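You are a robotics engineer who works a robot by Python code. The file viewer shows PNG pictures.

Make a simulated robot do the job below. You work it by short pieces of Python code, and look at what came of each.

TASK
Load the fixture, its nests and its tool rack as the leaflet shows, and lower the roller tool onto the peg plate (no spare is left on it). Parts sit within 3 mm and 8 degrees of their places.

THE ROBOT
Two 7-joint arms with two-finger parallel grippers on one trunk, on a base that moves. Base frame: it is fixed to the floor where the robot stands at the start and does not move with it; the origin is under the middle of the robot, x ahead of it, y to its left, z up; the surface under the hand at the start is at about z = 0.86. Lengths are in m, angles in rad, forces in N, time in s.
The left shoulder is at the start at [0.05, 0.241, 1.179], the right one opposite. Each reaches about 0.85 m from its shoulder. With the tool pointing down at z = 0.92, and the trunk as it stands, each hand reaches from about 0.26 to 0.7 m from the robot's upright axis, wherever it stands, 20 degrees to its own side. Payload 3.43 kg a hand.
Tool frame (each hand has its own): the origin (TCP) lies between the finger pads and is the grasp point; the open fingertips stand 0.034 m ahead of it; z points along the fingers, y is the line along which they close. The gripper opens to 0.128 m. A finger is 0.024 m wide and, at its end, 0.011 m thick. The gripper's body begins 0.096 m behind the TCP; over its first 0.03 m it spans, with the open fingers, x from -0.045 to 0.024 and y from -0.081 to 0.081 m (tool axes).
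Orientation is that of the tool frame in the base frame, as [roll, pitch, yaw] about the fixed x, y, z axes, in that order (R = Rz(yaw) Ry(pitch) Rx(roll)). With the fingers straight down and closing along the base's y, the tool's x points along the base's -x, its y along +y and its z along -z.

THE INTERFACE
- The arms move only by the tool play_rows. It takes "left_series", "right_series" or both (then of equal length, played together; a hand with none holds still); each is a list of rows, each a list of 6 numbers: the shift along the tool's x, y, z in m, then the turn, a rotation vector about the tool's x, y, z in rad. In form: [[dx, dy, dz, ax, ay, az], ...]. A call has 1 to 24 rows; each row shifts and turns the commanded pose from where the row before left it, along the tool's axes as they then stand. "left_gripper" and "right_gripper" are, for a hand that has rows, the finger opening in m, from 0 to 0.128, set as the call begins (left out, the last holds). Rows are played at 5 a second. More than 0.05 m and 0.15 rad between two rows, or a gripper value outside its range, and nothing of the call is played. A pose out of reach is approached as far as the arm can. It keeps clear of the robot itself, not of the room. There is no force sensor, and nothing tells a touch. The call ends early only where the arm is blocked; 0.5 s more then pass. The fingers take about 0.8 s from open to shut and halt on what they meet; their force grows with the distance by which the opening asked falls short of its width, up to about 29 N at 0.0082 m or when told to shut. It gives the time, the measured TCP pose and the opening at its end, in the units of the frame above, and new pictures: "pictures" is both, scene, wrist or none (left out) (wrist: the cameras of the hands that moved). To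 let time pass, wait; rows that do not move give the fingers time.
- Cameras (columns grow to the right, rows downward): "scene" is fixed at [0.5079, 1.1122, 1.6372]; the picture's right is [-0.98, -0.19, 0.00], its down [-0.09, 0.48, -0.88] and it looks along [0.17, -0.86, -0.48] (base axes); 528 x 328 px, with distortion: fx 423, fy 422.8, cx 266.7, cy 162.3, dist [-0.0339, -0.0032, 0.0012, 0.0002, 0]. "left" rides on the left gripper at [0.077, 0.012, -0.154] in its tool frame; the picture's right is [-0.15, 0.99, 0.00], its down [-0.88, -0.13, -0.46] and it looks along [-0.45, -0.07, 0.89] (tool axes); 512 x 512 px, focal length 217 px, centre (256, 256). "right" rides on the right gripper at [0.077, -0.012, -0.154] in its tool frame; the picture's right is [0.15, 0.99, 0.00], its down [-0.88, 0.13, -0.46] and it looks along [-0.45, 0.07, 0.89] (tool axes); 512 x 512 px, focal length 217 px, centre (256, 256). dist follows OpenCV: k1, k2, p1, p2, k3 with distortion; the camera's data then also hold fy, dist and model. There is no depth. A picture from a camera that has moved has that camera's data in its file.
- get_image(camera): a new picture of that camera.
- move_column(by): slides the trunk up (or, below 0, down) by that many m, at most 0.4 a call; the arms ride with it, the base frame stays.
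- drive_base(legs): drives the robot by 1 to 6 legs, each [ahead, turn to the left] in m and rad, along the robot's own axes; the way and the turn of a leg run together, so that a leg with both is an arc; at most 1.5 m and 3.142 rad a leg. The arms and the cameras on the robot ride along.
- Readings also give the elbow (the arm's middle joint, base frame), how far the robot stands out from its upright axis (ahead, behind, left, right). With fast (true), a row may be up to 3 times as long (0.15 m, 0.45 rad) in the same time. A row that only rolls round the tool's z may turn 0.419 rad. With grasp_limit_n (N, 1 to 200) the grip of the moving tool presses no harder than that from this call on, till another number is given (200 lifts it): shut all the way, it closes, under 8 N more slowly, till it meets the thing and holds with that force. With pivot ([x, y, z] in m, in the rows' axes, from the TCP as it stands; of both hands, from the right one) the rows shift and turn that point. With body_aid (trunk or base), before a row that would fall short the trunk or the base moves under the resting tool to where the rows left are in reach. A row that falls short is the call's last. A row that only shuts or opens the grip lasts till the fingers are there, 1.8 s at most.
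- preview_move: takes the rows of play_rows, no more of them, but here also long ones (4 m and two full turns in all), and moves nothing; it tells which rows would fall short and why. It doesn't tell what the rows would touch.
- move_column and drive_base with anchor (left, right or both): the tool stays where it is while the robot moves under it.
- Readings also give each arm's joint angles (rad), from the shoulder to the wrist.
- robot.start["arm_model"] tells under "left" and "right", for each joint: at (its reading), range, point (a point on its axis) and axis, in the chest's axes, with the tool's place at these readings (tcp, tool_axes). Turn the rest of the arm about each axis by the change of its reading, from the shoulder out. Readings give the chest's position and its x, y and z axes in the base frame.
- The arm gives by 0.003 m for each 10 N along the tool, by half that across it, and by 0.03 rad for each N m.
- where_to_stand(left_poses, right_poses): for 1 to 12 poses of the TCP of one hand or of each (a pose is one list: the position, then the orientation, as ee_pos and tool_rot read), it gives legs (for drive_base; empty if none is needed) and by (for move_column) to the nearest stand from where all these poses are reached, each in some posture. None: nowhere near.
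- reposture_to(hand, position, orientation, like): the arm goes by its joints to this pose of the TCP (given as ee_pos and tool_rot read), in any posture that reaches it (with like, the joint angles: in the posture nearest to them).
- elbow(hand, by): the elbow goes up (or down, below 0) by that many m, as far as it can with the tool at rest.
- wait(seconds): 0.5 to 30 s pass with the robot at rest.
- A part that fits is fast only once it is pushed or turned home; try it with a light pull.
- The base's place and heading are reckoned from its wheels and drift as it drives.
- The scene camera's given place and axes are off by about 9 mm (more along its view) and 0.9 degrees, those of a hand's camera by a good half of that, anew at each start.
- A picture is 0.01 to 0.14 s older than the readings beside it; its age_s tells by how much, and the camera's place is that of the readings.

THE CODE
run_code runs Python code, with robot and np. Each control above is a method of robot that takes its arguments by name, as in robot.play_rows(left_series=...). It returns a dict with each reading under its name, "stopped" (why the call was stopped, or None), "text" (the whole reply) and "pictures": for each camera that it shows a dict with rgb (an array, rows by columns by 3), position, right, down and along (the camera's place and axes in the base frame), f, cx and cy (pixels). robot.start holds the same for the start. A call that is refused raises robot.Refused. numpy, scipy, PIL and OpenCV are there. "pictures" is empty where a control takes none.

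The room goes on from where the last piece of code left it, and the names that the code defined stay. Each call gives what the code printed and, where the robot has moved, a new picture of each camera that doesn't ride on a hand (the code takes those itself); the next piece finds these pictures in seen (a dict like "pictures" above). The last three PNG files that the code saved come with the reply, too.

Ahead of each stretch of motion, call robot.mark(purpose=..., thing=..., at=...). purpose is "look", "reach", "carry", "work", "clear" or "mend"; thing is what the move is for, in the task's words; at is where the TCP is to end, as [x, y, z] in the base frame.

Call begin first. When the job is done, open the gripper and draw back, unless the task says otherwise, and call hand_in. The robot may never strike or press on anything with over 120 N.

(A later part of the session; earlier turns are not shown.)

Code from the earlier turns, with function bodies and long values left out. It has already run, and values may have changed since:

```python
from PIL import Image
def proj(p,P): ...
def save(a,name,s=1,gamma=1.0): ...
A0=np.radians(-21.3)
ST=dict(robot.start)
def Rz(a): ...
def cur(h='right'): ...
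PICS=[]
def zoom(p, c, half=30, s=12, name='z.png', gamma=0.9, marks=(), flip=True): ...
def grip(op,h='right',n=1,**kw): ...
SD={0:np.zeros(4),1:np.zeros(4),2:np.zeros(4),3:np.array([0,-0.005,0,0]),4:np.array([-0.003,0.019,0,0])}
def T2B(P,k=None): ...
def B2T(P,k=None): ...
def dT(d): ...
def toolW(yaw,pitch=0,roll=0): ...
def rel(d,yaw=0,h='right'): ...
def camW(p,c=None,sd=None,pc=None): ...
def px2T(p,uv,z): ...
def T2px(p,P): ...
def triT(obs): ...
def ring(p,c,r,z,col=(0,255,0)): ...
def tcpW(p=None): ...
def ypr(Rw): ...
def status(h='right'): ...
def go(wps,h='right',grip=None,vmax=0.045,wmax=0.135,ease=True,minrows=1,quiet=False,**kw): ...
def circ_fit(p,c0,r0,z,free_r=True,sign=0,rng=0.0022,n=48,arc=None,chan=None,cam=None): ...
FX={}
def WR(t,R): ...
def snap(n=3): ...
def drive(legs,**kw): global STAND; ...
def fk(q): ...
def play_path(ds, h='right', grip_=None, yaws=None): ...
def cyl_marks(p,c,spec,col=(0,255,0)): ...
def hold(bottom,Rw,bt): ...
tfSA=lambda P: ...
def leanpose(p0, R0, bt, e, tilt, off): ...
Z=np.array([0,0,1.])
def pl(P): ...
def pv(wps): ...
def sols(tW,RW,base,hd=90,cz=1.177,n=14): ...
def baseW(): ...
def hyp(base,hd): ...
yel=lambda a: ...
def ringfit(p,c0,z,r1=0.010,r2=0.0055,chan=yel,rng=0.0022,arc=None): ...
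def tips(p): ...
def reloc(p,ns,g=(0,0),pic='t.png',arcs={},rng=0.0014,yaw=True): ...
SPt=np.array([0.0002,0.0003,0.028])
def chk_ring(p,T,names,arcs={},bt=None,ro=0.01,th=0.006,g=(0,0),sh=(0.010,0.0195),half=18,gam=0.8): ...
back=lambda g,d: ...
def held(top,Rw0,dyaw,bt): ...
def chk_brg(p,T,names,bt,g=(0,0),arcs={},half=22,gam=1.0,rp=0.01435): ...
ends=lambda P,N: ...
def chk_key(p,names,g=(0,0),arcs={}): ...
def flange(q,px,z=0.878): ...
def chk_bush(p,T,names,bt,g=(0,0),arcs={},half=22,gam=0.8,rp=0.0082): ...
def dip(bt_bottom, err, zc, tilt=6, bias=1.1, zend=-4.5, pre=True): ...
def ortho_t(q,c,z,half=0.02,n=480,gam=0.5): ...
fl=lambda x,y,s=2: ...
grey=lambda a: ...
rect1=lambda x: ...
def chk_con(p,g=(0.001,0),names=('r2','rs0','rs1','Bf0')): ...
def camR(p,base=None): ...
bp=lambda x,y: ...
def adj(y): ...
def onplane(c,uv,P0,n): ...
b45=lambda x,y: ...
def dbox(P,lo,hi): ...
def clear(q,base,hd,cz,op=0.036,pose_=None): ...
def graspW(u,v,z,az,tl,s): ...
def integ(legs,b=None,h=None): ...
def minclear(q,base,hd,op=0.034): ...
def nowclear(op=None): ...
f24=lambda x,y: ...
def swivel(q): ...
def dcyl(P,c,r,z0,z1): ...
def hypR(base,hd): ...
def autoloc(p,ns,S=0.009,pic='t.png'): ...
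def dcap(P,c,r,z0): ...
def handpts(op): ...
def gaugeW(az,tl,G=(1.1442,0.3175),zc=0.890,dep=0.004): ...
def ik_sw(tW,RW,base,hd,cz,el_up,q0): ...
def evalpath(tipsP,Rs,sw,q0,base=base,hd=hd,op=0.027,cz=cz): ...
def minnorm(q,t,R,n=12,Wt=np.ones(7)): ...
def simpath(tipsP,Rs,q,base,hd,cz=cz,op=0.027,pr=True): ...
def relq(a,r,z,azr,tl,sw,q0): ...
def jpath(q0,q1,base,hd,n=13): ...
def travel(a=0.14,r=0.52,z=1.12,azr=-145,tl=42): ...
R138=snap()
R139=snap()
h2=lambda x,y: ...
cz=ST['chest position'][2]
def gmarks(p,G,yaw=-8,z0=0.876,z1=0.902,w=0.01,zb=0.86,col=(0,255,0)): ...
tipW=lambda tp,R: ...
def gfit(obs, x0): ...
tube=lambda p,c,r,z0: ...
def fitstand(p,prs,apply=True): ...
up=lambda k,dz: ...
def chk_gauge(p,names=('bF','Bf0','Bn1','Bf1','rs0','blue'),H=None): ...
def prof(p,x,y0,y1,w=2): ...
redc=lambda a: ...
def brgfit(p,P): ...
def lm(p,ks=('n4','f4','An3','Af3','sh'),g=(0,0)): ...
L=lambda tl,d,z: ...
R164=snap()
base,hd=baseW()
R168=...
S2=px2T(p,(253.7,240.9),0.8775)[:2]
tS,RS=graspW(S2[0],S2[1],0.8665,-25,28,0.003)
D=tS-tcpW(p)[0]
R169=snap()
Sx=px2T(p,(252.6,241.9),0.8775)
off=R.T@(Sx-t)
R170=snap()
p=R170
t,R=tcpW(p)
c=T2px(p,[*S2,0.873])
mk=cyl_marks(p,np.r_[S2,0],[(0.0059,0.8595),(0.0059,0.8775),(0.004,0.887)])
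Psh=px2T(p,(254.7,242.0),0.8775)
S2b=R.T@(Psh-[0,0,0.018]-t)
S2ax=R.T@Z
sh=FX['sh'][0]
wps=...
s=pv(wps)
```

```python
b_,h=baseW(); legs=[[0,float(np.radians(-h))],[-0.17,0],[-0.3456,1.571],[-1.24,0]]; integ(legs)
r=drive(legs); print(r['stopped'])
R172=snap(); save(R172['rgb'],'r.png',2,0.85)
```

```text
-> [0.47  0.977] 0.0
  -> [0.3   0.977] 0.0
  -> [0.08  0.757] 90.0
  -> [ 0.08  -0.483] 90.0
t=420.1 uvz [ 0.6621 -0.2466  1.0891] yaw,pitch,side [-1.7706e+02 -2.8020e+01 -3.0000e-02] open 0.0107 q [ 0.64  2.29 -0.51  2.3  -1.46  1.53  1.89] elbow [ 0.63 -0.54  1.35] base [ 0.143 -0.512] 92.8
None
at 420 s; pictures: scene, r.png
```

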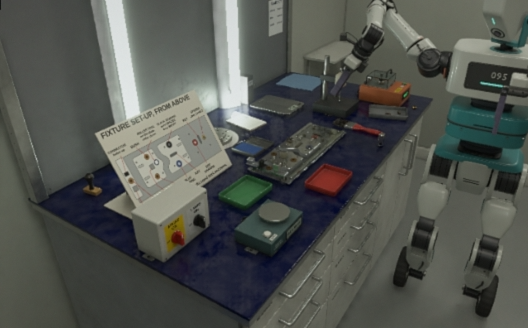

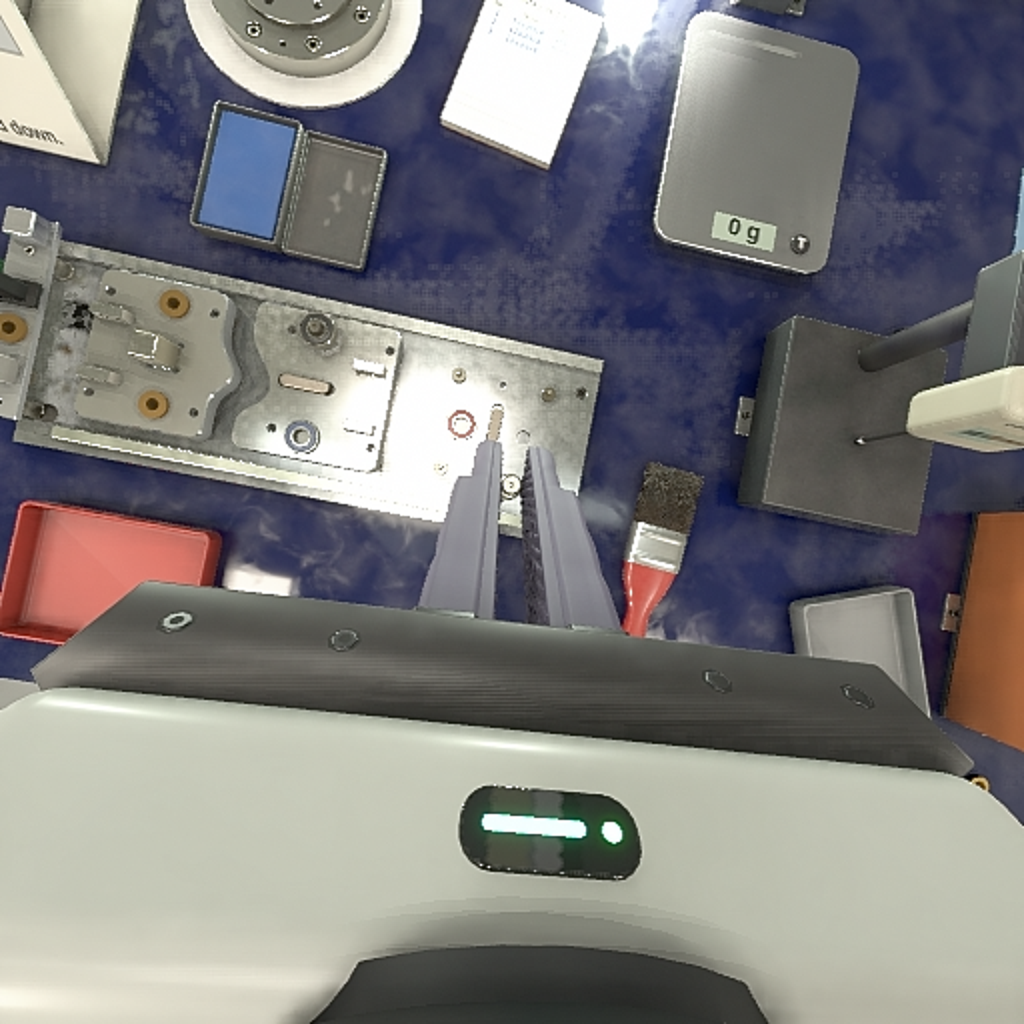

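```python
p=R172
fitstand(p,[(h2(459,375),FX['f4'][0]),(h2(548,395),FX['f5'][0]),(h2(441,468),FX['n4'][0]),(h2(503,385),FX['s1'][0]),(h2(389,351),FX['Af3'][0]),(h2(371,448),FX['An3'][0]),(h2(271,428),FX['An2'][0]),(h2(174,303),up('Bbf',0.003)),(h2(152,404),up('Bbn',0.003))]); status()
print(px2T(p,h2(523.5,437),0.873),sh)
Image.fromarray(np.hstack([zoom(p,(257,230),26,10,None,2.0,flip=False,marks=[ring(p,sh,0.006,0.873,(255,0,0))]),zoom(p,(255,242),16,16,None,1.5,flip=False)[:530]])[:528] if False else zoom(p,(257,230),26,14,None,2.0,flip=False,marks=[ring(p,sh,0.006,0.873,(255,0,0))])).save('z.png')
```

```text
shift [ 4.7 14.3] deg -0.39 res [[-0.3, 0.7], [-0.9, 0.7], [0.6, 1.3], [0.8, 0.9], [0.2, -1.9], [-0.2, -0.5], [-0.3, -0.9], [0.1, -0.1], [-0.1, -0.3]]
t=420.1 uvz [ 0.666  -0.2317  1.0891] yaw,pitch,side [-1.7745e+02 -2.8020e+01 -3.0000e-02] open 0.0107 q [ 0.64  2.29 -0.51  2.3  -1.46  1.53  1.89] elbow [ 0.63 -0.53  1.35] base [ 0.145 -0.494] 92.4
[ 0.73302353 -0.24629351  0.873     ] [ 0.7325 -0.2465  0.873 ]
at 420 s; pictures: z.png
```

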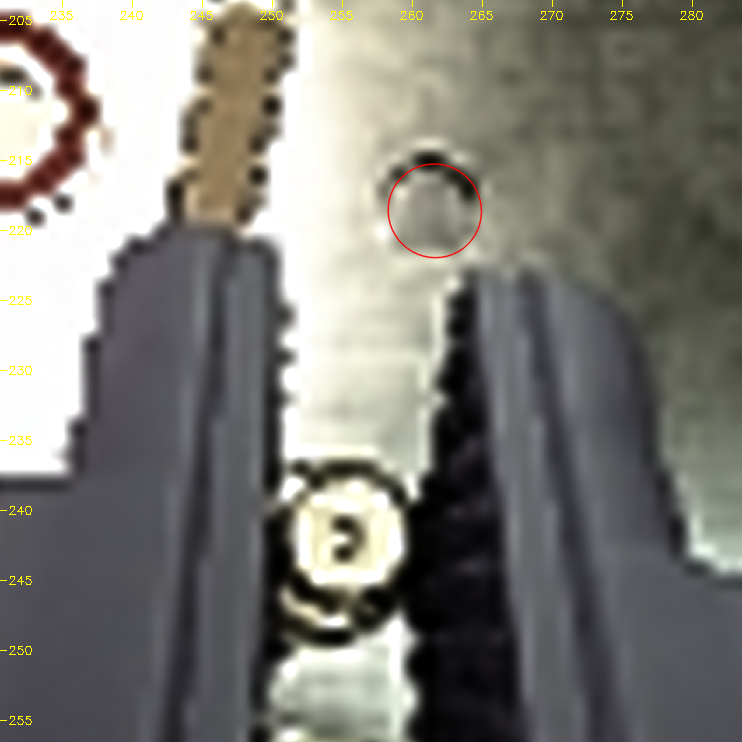

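```python
t0,R0=tcpW(R170); Psh=px2T(R170,(254.6,242.8),0.8775); S2b=R0.T@(Psh-[0,0,0.018]-t0); print(S2b)
Rs=toolW(-180.7,-27.9); SH=np.array([0.7331,-0.2462,0.873])
wps=[hold(SH+[-0.03,0.002,0.07],Rs,S2b),hold(SH+[-0.014,0,0.008],Rs,S2b)]; s=pv(wps); print(s)
if s=='OK':
    go(wps); R173=snap(); p=R173; t,R=tcpW(p); P=t+R@S2b; print(P,dT(p['tcp'][0]-cur()[0])*1000)
    mk=[ring(p,SH,0.006,0.873,(255,0,0))]+cyl_marks(p,P,[(0.0059,P[2]),(0.0059,P[2]+0.018),(0.004,P[2]+0.0275)]); c=T2px(p,P+[0.006,0,0])
    Image.fromarray(np.hstack([zoom(p,c,20,13,None,1.5,marks=mk,flip=False),zoom(p,c,20,13,None,1.5,flip=False)])).save('z.png'); zoom(p,(256,225),90,5,'r.png',1.3,flip=False)
```

```text
[-0.01350317  0.00051093  0.04113374]
OK
t=421.7 uvz [ 0.7142 -0.2456  0.9235] yaw,pitch,side [ 1.7923e+02 -2.7900e+01  8.0000e-02] open 0.0107 q [ 0.53  2.1  -1.03  2.28 -1.96  1.19  2.15] elbow [ 0.66 -0.48  1.3 ] base [ 0.145 -0.494] 92.4
  rows 6 err mm [ 2.4  0.  -0.2] deg [-0.08 -0.   -0.07]
[ 0.72156275 -0.24650954  0.88161859] [ 2.50013229 -0.29901802  0.6248281 ]
at 422 s; pictures: scene, z.png, r.png
```

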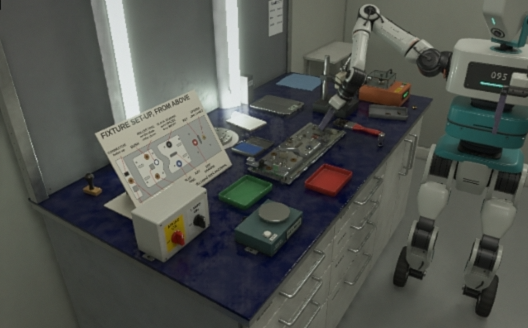

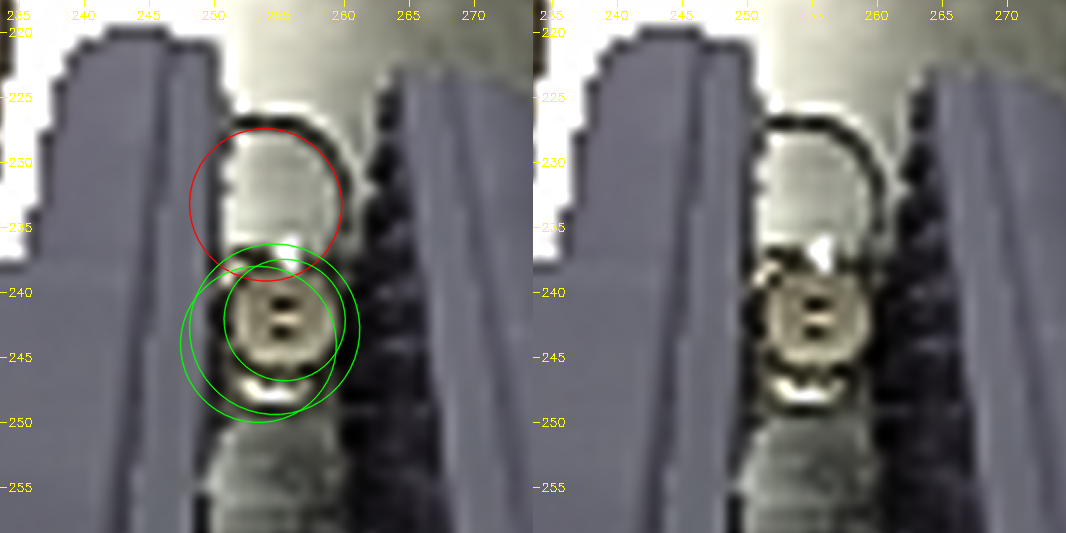

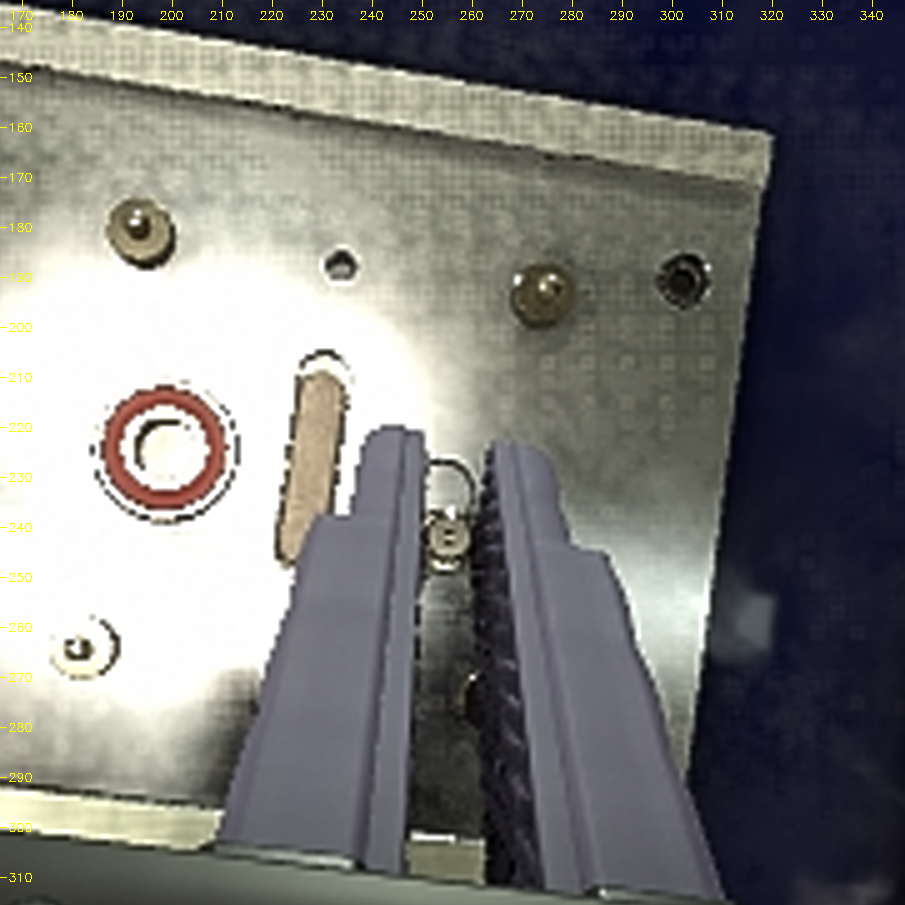

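```python
p=R173; H0=px2T(p,(254.5,232.4),0.873); t,R=tcpW(p); P=t+R@S2b; print(H0,((P-H0)*1000).round(1))
LM={'f5':(FX['f5'][0],0.0065),'f4':(FX['f4'][0],0.0065),'s1':(FX['s1'][0],0.003),'scr':(px2T(p,(302,190.3),0.873),0.0052)}
def lm2(p,g=np.zeros(2),ref=None):
    o={}
    for k,(P,r) in LM.items():
        c0=(P[:2] if ref is None else ref[k])+g; c,rr,e=circ_fit(p,c0,r,P[2],rng=0.0018); c,rr,e=circ_fit(p,c,r,P[2],rng=0.0012); o[k]=c
    c0=(np.array([0.734,-0.189]) if ref is None else ref['red'])+g
    for i in range(2): c0=np.mean([circ_fit(p,c0,r0,0.877,rng=0.0014,chan=redc)[0] for r0 in(0.0082,0.0118)],0)
    o['red']=c0
    if ref is not None:
        D=np.array([o[k]-ref[k] for k in o]); print('lm',(D*1000).round(1).tolist()); return np.r_[np.median(D,0),0]
    return o
ref=lm2(p); print({k:v.round(4) for k,v in ref.items()})
D=H0+[-0.0015,0,0.0028]-P; play_path([D*[0.55,0.55,0.4],D*[0.92,0.92,0.85],D])
def chk_s(p):
    H=H0+lm2(p,ref=ref); t,R=tcpW(p); P=t+R@S2b; print('rel',((P-H)*1000).round(1),'tcp-cmd',(dT(p['tcp'][0]-cur()[0])*1000).round(1),'read-cmd',(dT(p['tcp_read'][0]-cur()[0])*1000).round(1),ypr(R))
    ax=R@S2ax; mk=[ring(p,H,0.0061,0.873,(255,0,0)),ring(p,P,0.0059,P[2]),ring(p,P+ax*0.0275,0.004,(P+ax*0.0275)[2])]; c=(254,240)
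    Image.fromarray(np.hstack([zoom(p,c,16,16,None,1.3,marks=mk,flip=False),zoom(p,c,16,16,None,1.3,flip=False)])).save('z.png'); return P-H
R174=snap(); rl=chk_s(R174)
```

```text
[ 0.73404013 -0.24665324  0.873     ] [-12.5   0.1   8.6]
{'f5': array([ 0.7731, -0.2606]), 'f4': array([ 0.7749, -0.1816]), 's1': array([ 0.7763, -0.22  ]), 'scr': array([ 0.7837, -0.2905]), 'red': array([ 0.7343, -0.1906])}
t=422.8 uvz [ 0.7246 -0.2461  0.9183] yaw,pitch,side [ 1.7923e+02 -2.7900e+01  8.0000e-02] open 0.0107 q [ 0.53  2.1  -1.06  2.25 -1.97  1.16  2.13] elbow [ 0.66 -0.48  1.3 ] base [ 0.145 -0.494] 92.4
  err mm [ 1.8 -0.4  0.4]
lm [[0.8, -0.9], [1.0, -1.0], [0.8, -1.2], [0.6, -1.0], [0.9, -1.0]]
rel [-2.6 -0.8  2.9] tcp-cmd [ 2.2 -2.1  0.8] read-cmd [ 1.8 -0.4  0.4] [ 1.7929e+02 -2.7860e+01  8.0000e-02]
at 423 s; pictures: scene, z.png
```

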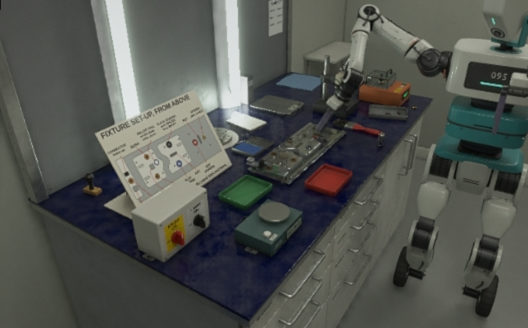

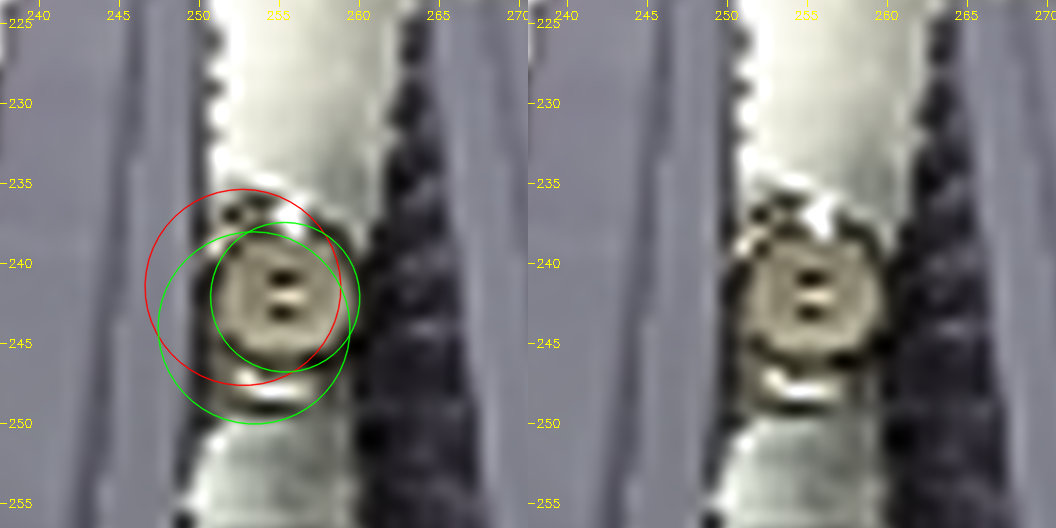

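```python
L=dip(S2b,(-2.6,-0.8),-2.9,tilt=9,bias=1.1,zend=-4.5)
R175=snap(); rl=chk_s(R175)
```

```text
t=424.6 uvz [ 0.7265 -0.2444  0.9093] yaw,pitch,side [ 1.7929e+02 -2.7790e+01  8.0000e-02] open 0.0107 q [ 0.51  2.09 -1.07  2.23 -1.99  1.14  2.14] elbow [ 0.66 -0.48  1.3 ] base [ 0.145 -0.494] 92.4
  err mm [ 0.7  0.4 -1.2]
lm [[0.6, -1.2], [0.9, -1.2], [0.2, -1.1], [0.4, -0.6], [0.8, -1.2]]
rel [ 0.4  0.5 -6.5] tcp-cmd [ 1.9 -1.9 -1.2] read-cmd [ 0.7  0.4 -1.2] [ 1.7941e+02 -2.7800e+01  7.0000e-02]
at 425 s; pictures: scene, z.png
```

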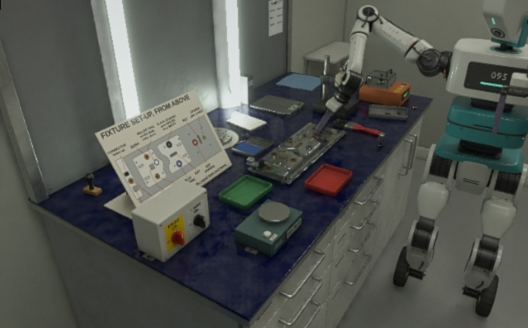

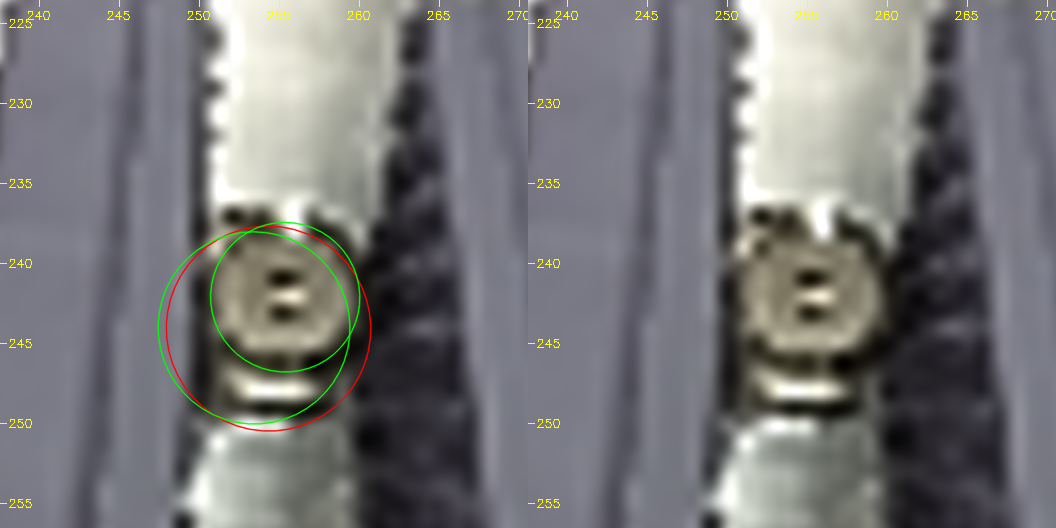

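```python
robot.mark(purpose="clear",thing="shaft",at=[float(x) for x in T2B([0.70,-0.25,0.97])])
grip(0.019)
R176=snap(); rl=chk_s(R176)
p=R176; H=H0+lm2(p,ref=ref); Image.fromarray(np.hstack([zoom(p,(254,241),14,18,None,1.3,marks=cyl_marks(p,H,[(0.0061,0.873)],(255,0,0))+cyl_marks(p,H,[(0.0059,0.883),(0.004,0.8925)]),flip=False),zoom(p,(254,241),14,18,None,1.3,flip=False)])).save('z.png')
```

```text
opening 0.0186 t 425.6
lm [[1.5, -1.3], [0.7, -1.1], [0.3, -1.2], [0.3, -0.5], [0.7, -1.2]]
rel [ 0.2  0.9 -6.5] tcp-cmd [ 1.9 -1.5 -1.2] read-cmd [ 0.6  0.8 -1.2] [ 1.7944e+02 -2.7780e+01  8.0000e-02]
lm [[1.5, -1.3], [0.7, -1.1], [0.3, -1.2], [0.3, -0.5], [0.7, -1.2]]
at 426 s; pictures: scene, z.png
```

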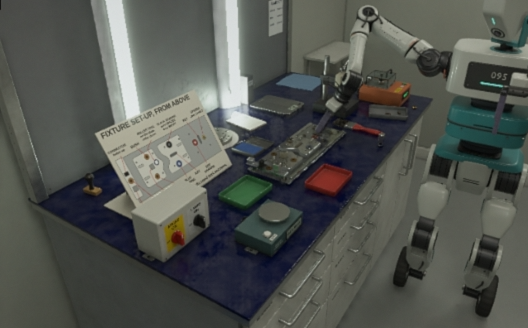

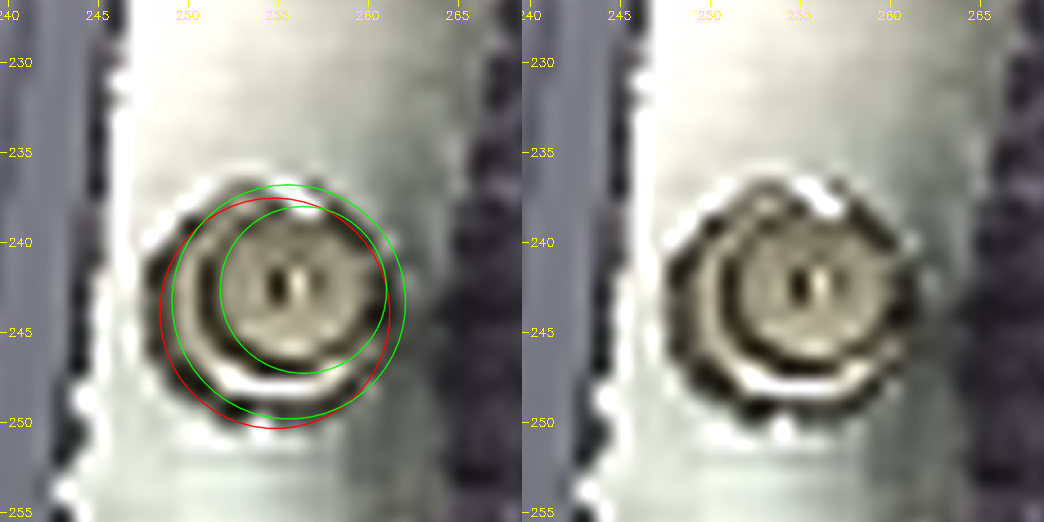

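```python
bs=[]
for p,k in PICS:
    if 'base' in p:
        b_=B2T([p['base'][0],p['base'][1],0],k)[:2]; hh=np.degrees(p['base'][2]-A0-SD[k][2]); s=(round(b_[0],2),round(b_[1],2),round(hh))
        if not bs or bs[-1]!=s: bs.append(s)
print([(float(a),float(b),c) for a,b,c in bs])
print('spacer',px2T(R138,h2(897,229),0.8655).round(4),px2T(R164,h2(1017,761),0.8655).round(4),px2T(R172,h2(980,785),0.8655).round(4))
print('skirting',[px2T(R138,h2(*x),0).round(2) for x in((880,315),(1000,400))],[px2T(R139,h2(*x),0).round(2) for x in((0,108),(160,35))])
print('legs',[px2T(R139,h2(*x),0).round(2) for x in((277,120),(183,37),(419,40),(511,98),(698,256),(910,506))],[px2T(R138,h2(*x),0).round(2) for x in((918,501),(978,401))])
```

```text
[(0.1, -0.85, 90), (0.1, -0.08, 90), (0.1, -0.09, 90), (0.1, -0.08, 90), (0.1, -0.86, 90), (0.1, -0.33, 89), (0.1, -0.75, 90), (0.09, 0.19, 59), (0.4, 0.97, 1), (0.49, 0.97, 3), (0.47, 0.97, 50), (0.07, -0.15, 89), (0.29, 0.98, 2), (0.48, 0.97, 61), (0.1, 0.26, 93), (0.11, 0.57, 85), (0.09, -0.37, 89), (0.32, 0.97, 0), (0.47, 0.98, 57), (0.15, -0.49, 92)]
spacer [ 0.4731 -0.7464  0.8655] [ 0.481  -0.749   0.8655] [ 0.4844 -0.7517  0.8655]
skirting [array([ 0.13, -1.89,  0.  ]), array([-0.42, -1.91,  0.  ])] [array([ 0.36, -1.89,  0.  ]), array([-0.26, -1.88,  0.  ])]
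legs [array([-0.32, -1.29,  0.  ]), array([-0.32, -1.82,  0.  ]), array([-1.03, -1.29,  0.  ]), array([-1.1 , -0.84,  0.  ]), array([-1.08,  0.17,  0.  ]), array([-0.82,  1.31,  0.  ])] [array([-0.34, -1.3 ,  0.  ]), array([-0.35, -1.84,  0.  ])]
at 426 s; pictures: none, as the robot has not moved
```

```python
c=[]
for p,k in PICS:
    if 'base' in p and 'tcp' in p:
        cam=camW(p); uv=proj(cam,np.array([0.56,-0.78,0.97])); d=np.array([0.56,-0.78,0.97])-cam['position']
        if d@cam['along']>0 and 20<uv[0]<492 and 20<uv[1]<300 and np.linalg.norm(d)<0.75: c.append((p,uv)); print(p['id'],cam['position'].round(2),uv.round(0))
sel=[c[0],c[len(c)//2],(R138,T2px(R138,[0.6,-0.8,0.97]))]
Image.fromarray(np.hstack([zoom(p,uv,80,3,None,0.9,flip=False) for p,uv in sel])).save('z.png'); print([p['id'] for p,uv in sel])
```

```text
12 [ 0.68 -0.67  1.31] [293. 241.]
22 [ 0.67 -0.72  1.31] [261. 271.]
31 [ 0.6  -0.66  1.31] [222. 223.]
[12, 22, 138]
at 426 s; pictures: z.png
```

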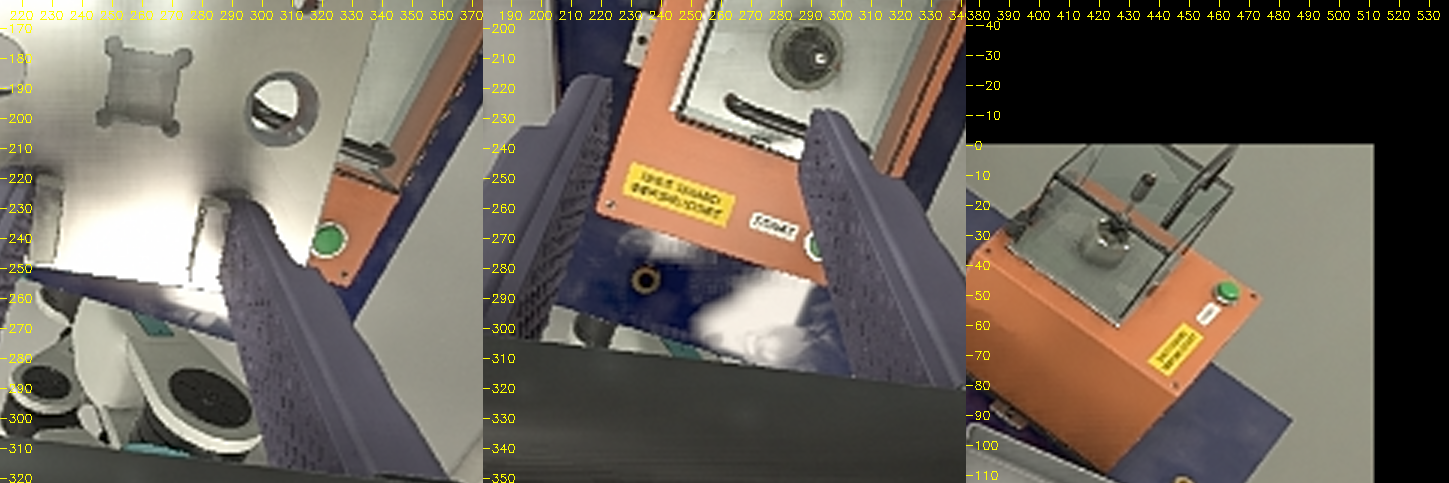

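```python
pp={p['id']:p for p,k in PICS if 'id' in p}; A=pp[22]
print('corner',triT([(A,(218.5,262)),(R138,(447,84))]),'guard foot',triT([(A,(246,229)),(R138,(426.5,60))]))
print('button',triT([(pp[12],(322,241)),(R138,(463,49))]))
print('foot corner',px2T(R138,(424,109),0.8595))
save(A['rgb'],'a.png',2,0.9)
SP=np.array([0.481,-0.749])
qn=np.array(ST['right_joint angles'])
for bs_ in((0.08,-1.02),(0.05,-1.02),(0.08,-1.08),(0.02,-0.98)):
  for yw in(0,-180):
    R=toolW(yw,0); o=[]
    for sw in(10,40):
        q,e=ik_sw([*SP,0.894],R,bs_,90,cz,sw,np.array([0.6,2.0,-1.0,2.3,-1.5,1.2,-1.9 if yw==0 else 1.2])); o.append((round(swivel(q)),round(e,4),q.round(2),(Rz(np.pi/2)@fk(q)[2][3]+[*bs_,cz]).round(2)))
    print(bs_,yw,o)
```

```text
corner (array([ 0.53641255, -0.70689734,  0.93117477]), [array([-0.3,  1.4]), array([-1.2, -0.2])]) guard foot (array([ 0.61162598, -0.73524359,  0.932204  ]), [array([-0.2,  0.8]), array([-0.6, -0.2])])
button (array([ 0.56204367, -0.84405331,  0.93568735]), [array([-0.3,  1.5]), array([-1.3, -0.1])])
foot corner [ 0.5322774  -0.71794201  0.8595    ]
(0.08, -1.02) 0 [(10, np.float64(0.0), array([ 1.07,  1.76, -1.3 ,  2.33, -1.66,  1.35, -0.97]), array([ 0.63, -1.  ,  1.2 ])), (40, np.float64(0.0), array([-0.02,  2.1 , -0.48,  2.33, -1.47,  0.86, -0.98]), array([ 0.59, -0.95,  1.32]))]
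(0.08, -1.02) -180 [(10, np.float64(0.0), array([ 1.07,  1.76, -1.31,  2.33, -1.66,  1.35,  2.17]), array([ 0.63, -1.  ,  1.2 ])), (40, np.float64(0.0), array([-0.01,  2.1 , -0.49,  2.33, -1.47,  0.86,  2.17]), array([ 0.59, -0.95,  1.32]))]
(0.05, -1.02) 0 [(10, np.float64(0.0), array([ 1.19,  1.81, -1.42,  2.27, -1.64,  1.35, -1.09]), array([ 0.6 , -1.02,  1.2 ])), (40, np.float64(0.0), array([ 0.08,  2.09, -0.6 ,  2.27, -1.42,  0.87, -1.11]), array([ 0.57, -0.97,  1.32]))]
(0.05, -1.02) -180 [(10, np.float64(0.0), array([ 1.19,  1.81, -1.42,  2.27, -1.64,  1.35,  2.05]), array([ 0.6 , -1.02,  1.2 ])), (40, np.float64(0.0), array([ 0.08,  2.09, -0.6 ,  2.27, -1.42,  0.87,  2.03]), array([ 0.57, -0.97,  1.32]))]
(0.08, -1.08) 0 [(6, np.float64(0.0002), array([ 2.32,  1.55, -2.49,  2.15, -1.65,  1.42, -0.97]), array([ 0.63, -1.01,  1.18])), (40, np.float64(0.0), array([-0.34,  2.11, -0.13,  2.15, -1.35,  0.89, -1.01]), array([ 0.59, -0.96,  1.32]))]
(0.08, -1.08) -180 [(6, np.float64(0.0002), array([ 2.32,  1.55, -2.49,  2.15, -1.65,  1.42,  2.17]), array([ 0.63, -1.01,  1.18])), (40, np.float64(0.0), array([-0.34,  2.11, -0.14,  2.15, -1.36,  0.89,  2.13]), array([ 0.59, -0.96,  1.32]))]
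(0.02, -0.98) 0 [(10, np.float64(0.0), array([ 1.35,  1.98, -1.59,  2.29, -1.65,  1.35, -1.25]), array([ 0.55, -1.03,  1.2 ])), (40, np.float64(0.0), array([ 0.37,  2.14, -0.94,  2.29, -1.44,  0.87, -1.27]), array([ 0.53, -0.98,  1.32]))]
(0.02, -0.98) -180 [(10, np.float64(0.0), array([ 1.35,  1.98, -1.59,  2.29, -1.65,  1.35,  1.89]), array([ 0.55, -1.03,  1.2 ])), (40, np.float64(0.0), array([ 0.37,  2.14, -0.94,  2.29, -1.44,  0.87,  1.87]), array([ 0.53, -0.98,  1.32]))]
at 426 s; pictures: a.png
```

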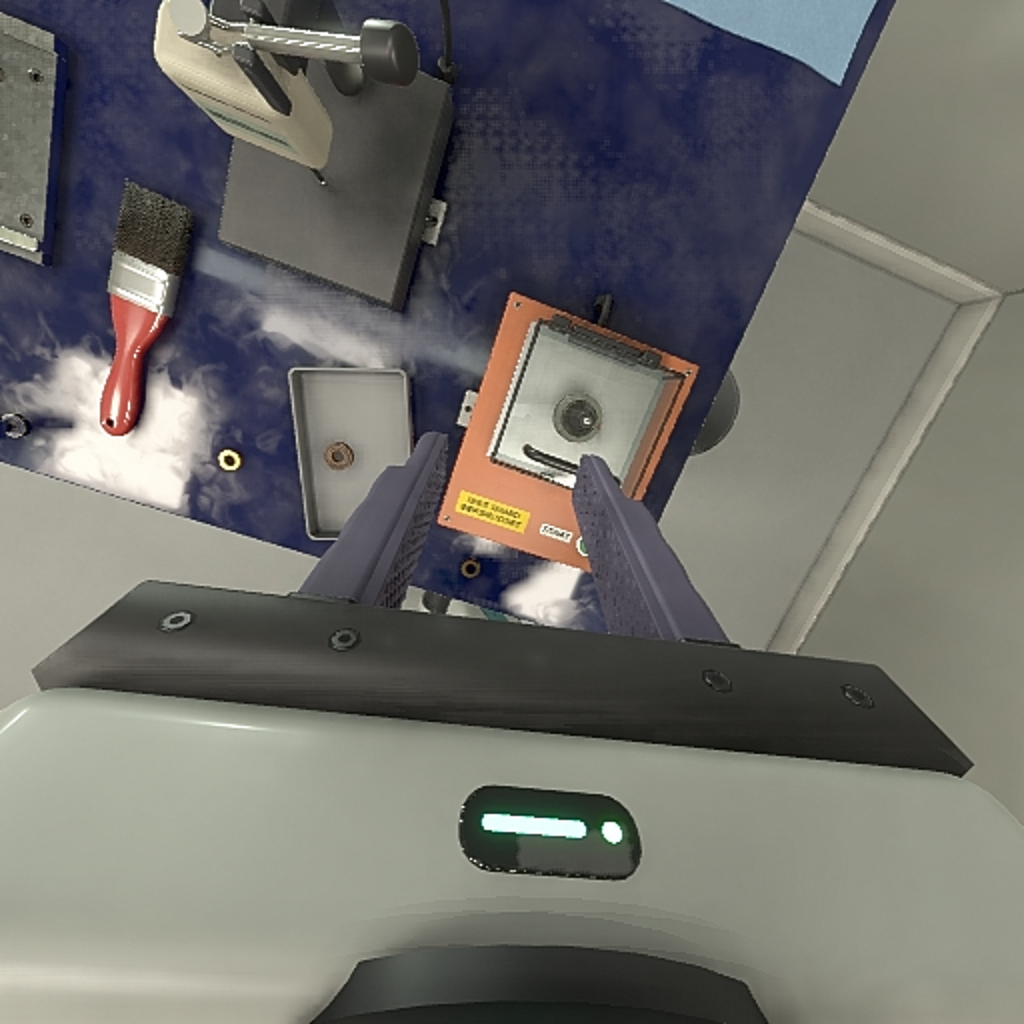

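```python
ok=go([rel([-0.002,0,0.035])],quiet=True,ease=False,minrows=2)
robot.mark(purpose="reach",thing="spacer",at=[float(x) for x in T2B([*SP,0.894])])
wps=[WR([0.68,-0.235,0.99],toolW(-165,-20)),WR([0.565,-0.20,1.03],toolW(-88,0))]; s=pv(wps); print(s)
if ok and s=='OK' and go(wps,grip=0.03):
    R177=snap(); save(R177['rgb'],'a.png',2,0.9)
    legs=[[-0.15,-0.30],[-0.39,0.26]]; integ(legs); print('elbow',B2T(ST['right_elbow']))
```

```text
OK
t=430.0 uvz [ 0.5663 -0.2     1.0306] yaw,pitch,side [-88.25  -0.    -0.09] open 0.0306 q [ 0.66  2.   -0.53  2.22 -1.2   1.5   0.4 ] elbow [ 0.67 -0.48  1.28] base [ 0.145 -0.494] 92.4
  rows 15 err mm [ 1.3 -0.   0.6] deg [-0.    0.09 -0.25]
  -> [ 0.129 -0.643] 75.2
  -> [ 0.08  -1.028] 90.1
elbow [ 0.67386639 -0.47692016  1.2765    ]
at 430 s; pictures: scene, a.png
```

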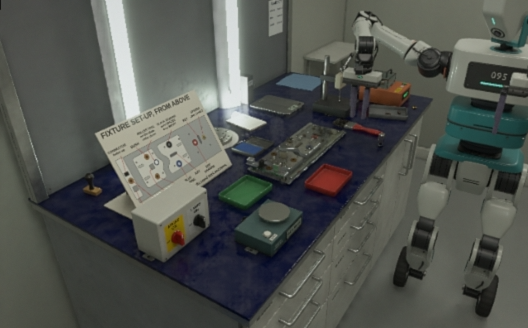

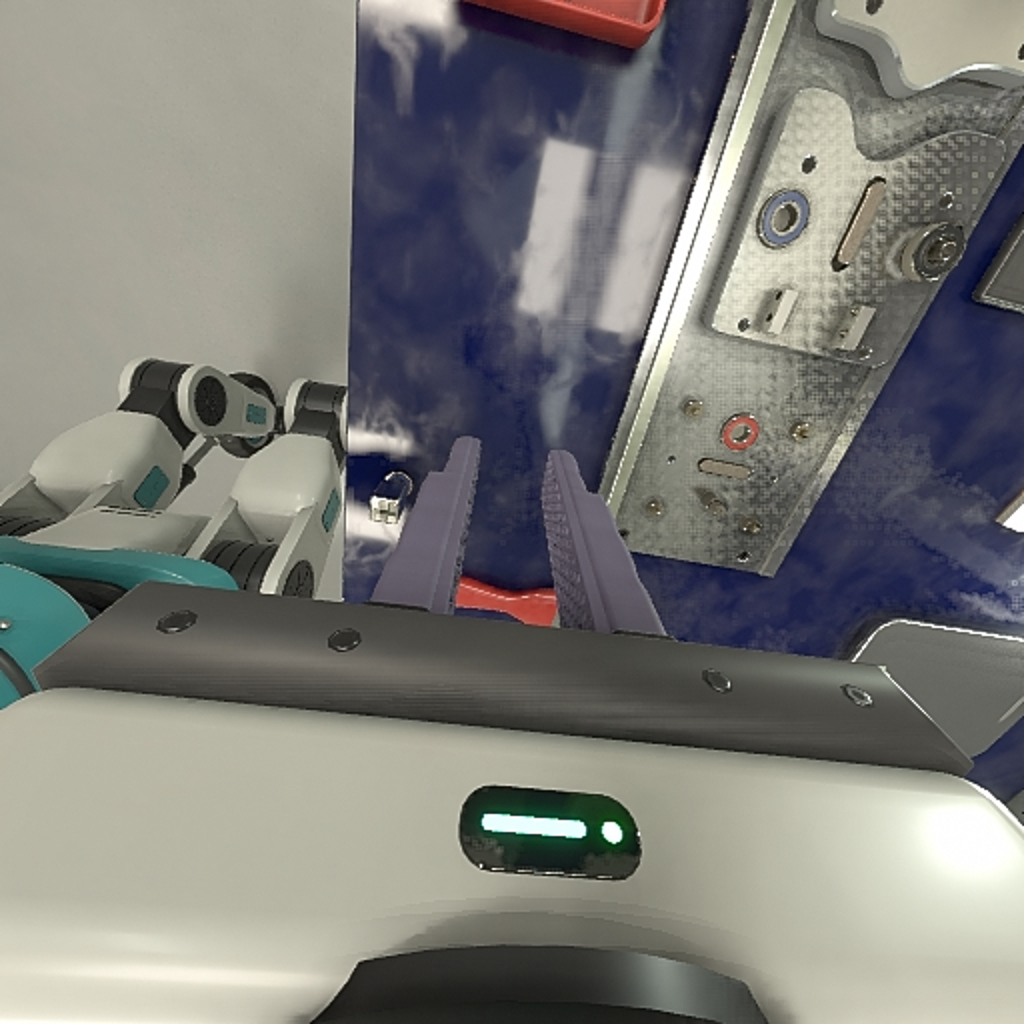

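```python
legs=[[-0.15,-0.26],[-0.39,0.22]]; integ(legs); r=drive(legs); print(r['stopped'])
R178=snap(); save(R178['rgb'],'r.png',2,0.9)
```

```text
-> [ 0.132 -0.643] 77.5
  -> [ 0.09 -1.03] 90.1
t=433.8 uvz [ 0.5203 -0.7644  1.03  ] yaw,pitch,side [-9.06e+01 -6.00e-02 -3.00e-02] open 0.0306 q [ 0.66  2.   -0.53  2.22 -1.2   1.5   0.41] elbow [ 0.62 -1.05  1.28] base [ 0.095 -1.039] 90.3
None
at 434 s; pictures: scene, r.png
```

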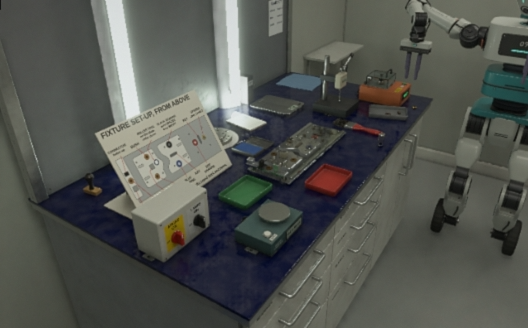

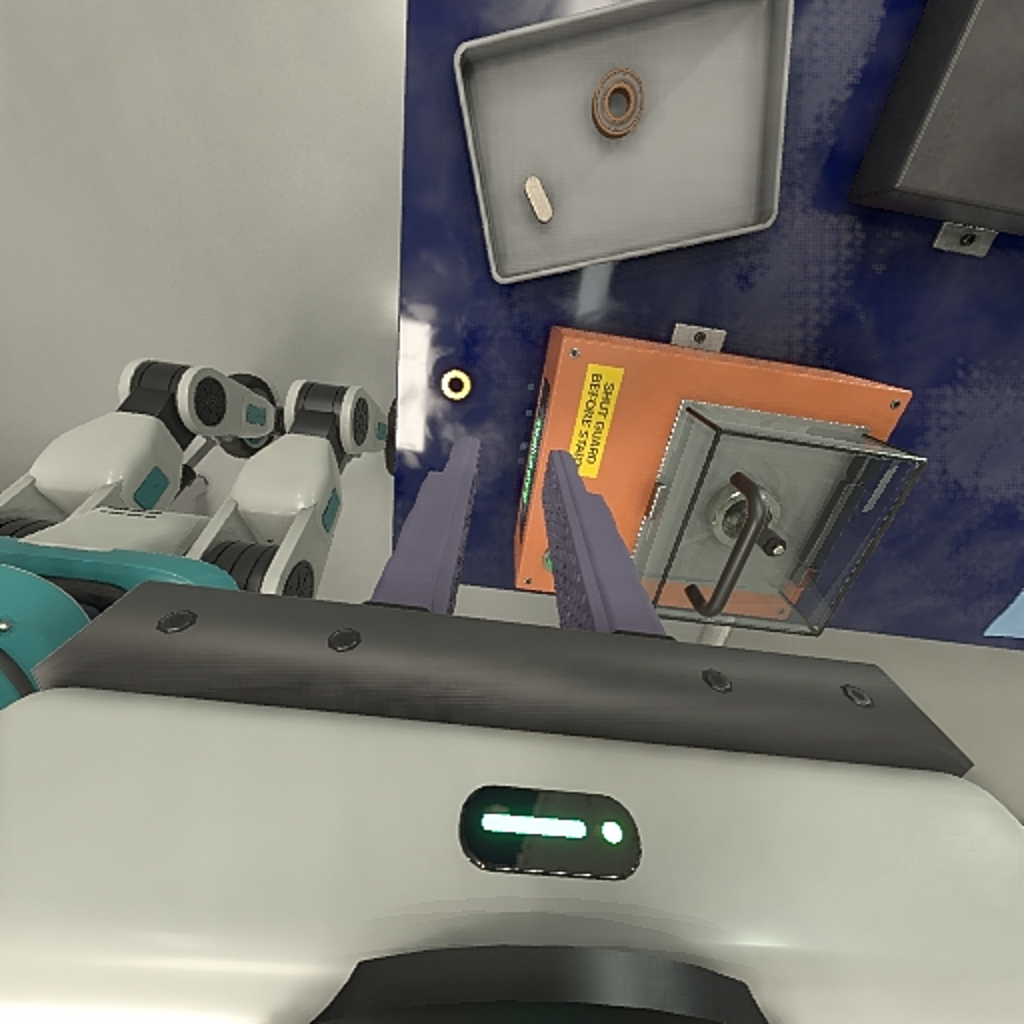

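```python
p=R178; c0=px2T(p,h2(456,384),0.8655); c,r,e=circ_fit(p,c0,0.01,0.8655,rng=0.002); SP=c; print(c0,c,r)
print('front top',px2T(p,h2(562,328),0.932).round(3),px2T(p,h2(517,588),0.932).round(3),'front foot',px2T(p,h2(551,328),0.8595).round(3),px2T(p,h2(514,555),0.8595).round(3),'edge',px2T(p,h2(397,384),0.8595).round(3))
print('guard top corner',triT([(R178,h2(718,431)),(A,h2(487,452))]))
Ru=toolW(-90.6,0); tP=np.array([*SP,0.8945])
wps=[WR(tP+[0.004,-0.002,0.075],Ru),WR(tP+[0,0,0.022],Ru)]; print(pv(wps+[WR(tP,Ru)]))
```

```text
[ 0.4815345  -0.75774299  0.8655    ] [ 0.4811557  -0.75815032] 0.010214893819873273
front top [ 0.541 -0.707  0.932] [ 0.543 -0.88   0.932] front foot [ 0.543 -0.712  0.86 ] [ 0.544 -0.899  0.86 ] edge [ 0.438 -0.765  0.86 ]
guard top corner (array([ 0.62129517, -0.73299518,  0.97888426]), [array([ 3.5, -5.3]), array([3. , 2.2])])
OK
at 434 s; pictures: scene
```

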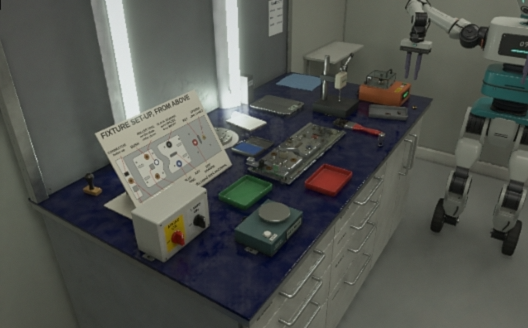

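```python
go(wps); R179=snap(); p=R179
c,r,e=circ_fit(p,SP,0.01,0.8655,rng=0.0025); c,r,e=circ_fit(p,c,0.01,0.8655,rng=0.0012); c2,r2_,e=circ_fit(p,c,0.006,0.8655,rng=0.0012); print(c,r,c2,r2_,tips(p),dT(p['tcp'][0]-cur()[0])*1000,dT(p['tcp_read'][0]-cur()[0])*1000); SP=(c+c2)/2
zoom(p,T2px(p,[*SP,0.8655]),34,12,'z.png',0.9,marks=cyl_marks(p,np.r_[SP,0],[(0.01,0.8655),(0.006,0.8655),(0.01,0.8595)]),flip=False); print(SPt)
```

```text
t=435.7 uvz [ 0.4793 -0.7559  0.9168] yaw,pitch,side [-9.06e+01 -0.00e+00 -3.00e-02] open 0.0306 q [ 0.45  1.8  -0.64  2.33 -1.55  1.3   0.65] elbow [ 0.64 -1.    1.23] base [ 0.095 -1.04 ] 90.3
  rows 5 err mm [-1.8  2.3  0.3] deg [ 0.    0.03 -0.  ]
[ 0.47926578 -0.7576119 ] 0.009944274306953993 [ 0.47930074 -0.75787412] 0.005867509153959597 [ 0.48001564 -0.75620702  0.88323327] [-1.09811894  1.91995358  0.73323522] [-1.81057697  2.29201825  0.3       ]
[0.0002 0.0003 0.028 ]
at 436 s; pictures: scene, z.png
```

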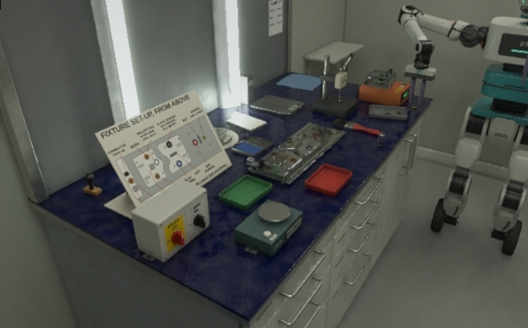

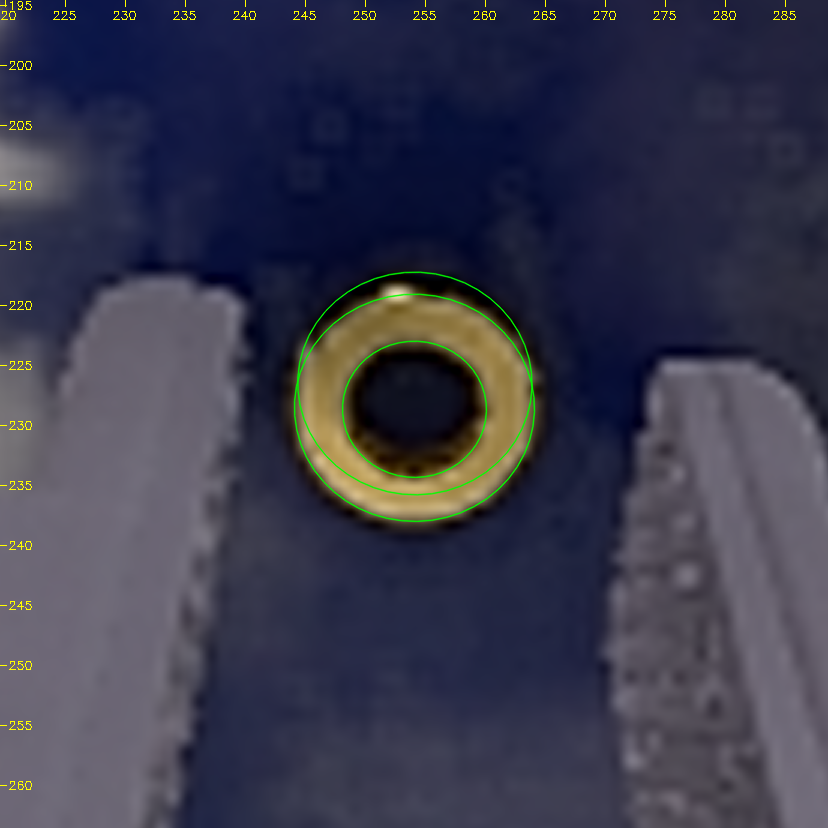

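```python
D=np.array([-0.0009,-0.0015,-0.0222]); play_path([D*0.45,D*0.8,D*0.95,D])
R180=snap(); p=R180; c,r,e=circ_fit(p,SP,0.01,0.8655,rng=0.002); c2,r2_,e=circ_fit(p,c,0.006,0.8655,rng=0.0012); print(c,r,c2,r2_,tips(p),dT(p['tcp'][0]-cur()[0])*1000,dT(p['tcp_read'][0]-cur()[0])*1000)
t,R=tcpW(p); print(R.T@(np.r_[(c+c2)/2,0.8655]-t))
zoom(p,T2px(p,[*SP,0.8655]),34,12,'z.png',0.9,marks=cyl_marks(p,np.r_[c,0],[(0.01,0.8655),(0.006,0.8655),(0.01,0.8595)]),flip=False);
```

```text
t=436.7 uvz [ 0.4782 -0.7581  0.895 ] yaw,pitch,side [-9.049e+01  0.000e+00 -3.000e-02] open 0.0306 q [ 0.41  1.77 -0.68  2.33 -1.62  1.25  0.68] elbow [ 0.64 -1.    1.23] base [ 0.095 -1.04 ] 90.3
  err mm [-2.   1.5  0.7]
[ 0.48000158 -0.75815953] 0.009970826499292446 [ 0.47999566 -0.75838968] 0.0059010565315473044 [ 0.47896618 -0.75900979  0.86041828] [-1.29692402  0.64749478  0.11828041] [-2.04614632  1.50937017  0.7       ]
[0.00074495 0.00102579 0.02891836]
at 437 s; pictures: scene, z.png
```

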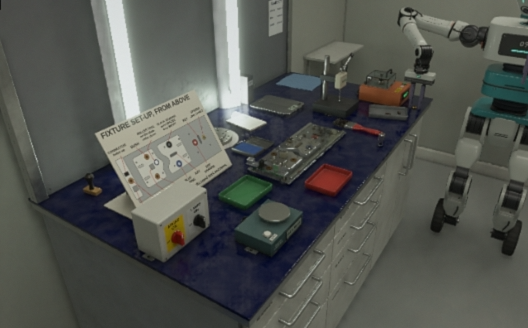

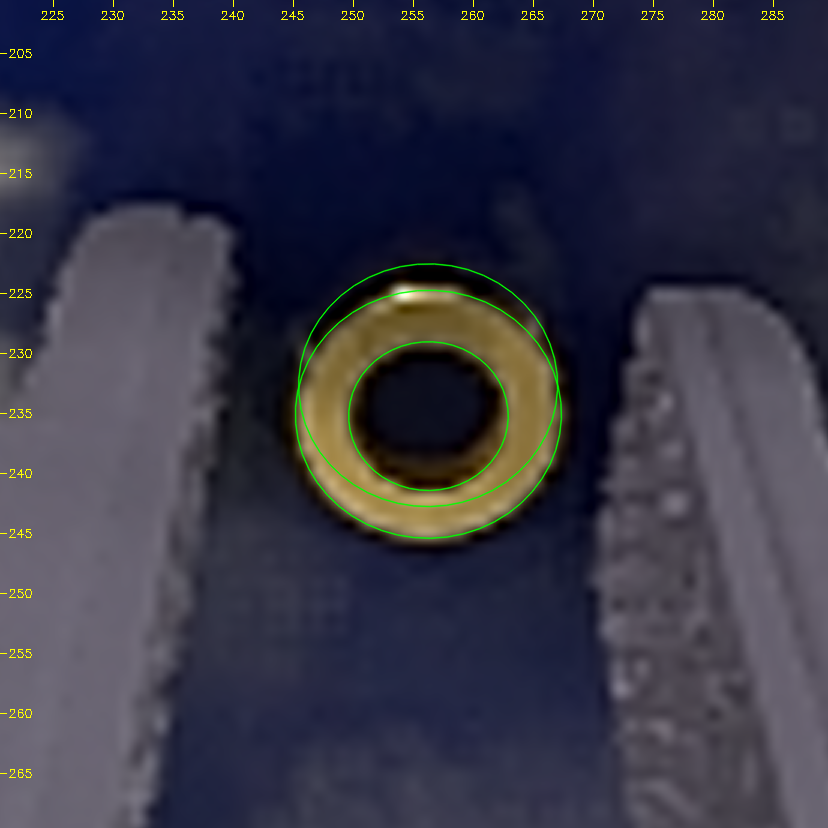

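```python
grip(0.0); R181=snap(); p=R181; t,R=tcpW(p)
c,r,e=circ_fit(p,c,0.01,0.8655,rng=0.002); c2,r2_,e=circ_fit(p,c,0.006,0.8655,rng=0.0012); SP2t=R.T@(np.r_[(c+c2)/2,0.8655]-t); print(SP2t,r,r2_)
if 0.017<p['open']<0.021:
    robot.mark(purpose="carry",thing="spacer",at=[float(x) for x in T2B(sh+[0,0,0.04])])
    ok=go([rel([0,0,0.05]),rel([0.035,0.02,0.115])])
    p=snap(1); t,R=tcpW(p); P=t+R@SP2t; c,r,e=circ_fit(p,P,0.01,P[2],rng=0.0015,chan=yel); print(((c-P[:2])*1000).round(1),r,p['open'])
    if ok and p['open']>0.017:
        b_,h=baseW(); legs=[[0.50,float(np.radians(90.3-h))]]; integ(legs); r=drive(legs); print(r['stopped'])
        R182=snap(); save(R182['rgb'],'r.png',2,0.9)
```

```text
opening 0.0185 t 437.5
[0.00078324 0.00030868 0.02892588] 0.010056464920926707 0.005851502331669846
t=439.1 uvz [ 0.514  -0.7368  1.0086] yaw,pitch,side [-9.06e+01 -0.00e+00 -3.00e-02] open 0.0184 q [ 0.54  1.85 -0.44  2.17 -1.3   1.53  0.48] elbow [ 0.63 -1.01  1.25] base [ 0.095 -1.04 ] 90.3
  rows 5 err mm [-1.2  2.9 -0.7] deg [ 0.    0.03 -0.  ]
[0.2 0.7] 0.010168869840724185 0.0184
  -> [ 0.093 -0.54 ] 90.3
t=441.9 uvz [ 0.5095 -0.2288  1.0076] yaw,pitch,side [-9.026e+01  6.000e-02  2.000e-02] open 0.0184 q [ 0.54  1.85 -0.44  2.17 -1.3   1.53  0.48] elbow [ 0.63 -0.5   1.25] base [ 0.088 -0.536] 90.5
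None
at 442 s; pictures: scene, r.png
```

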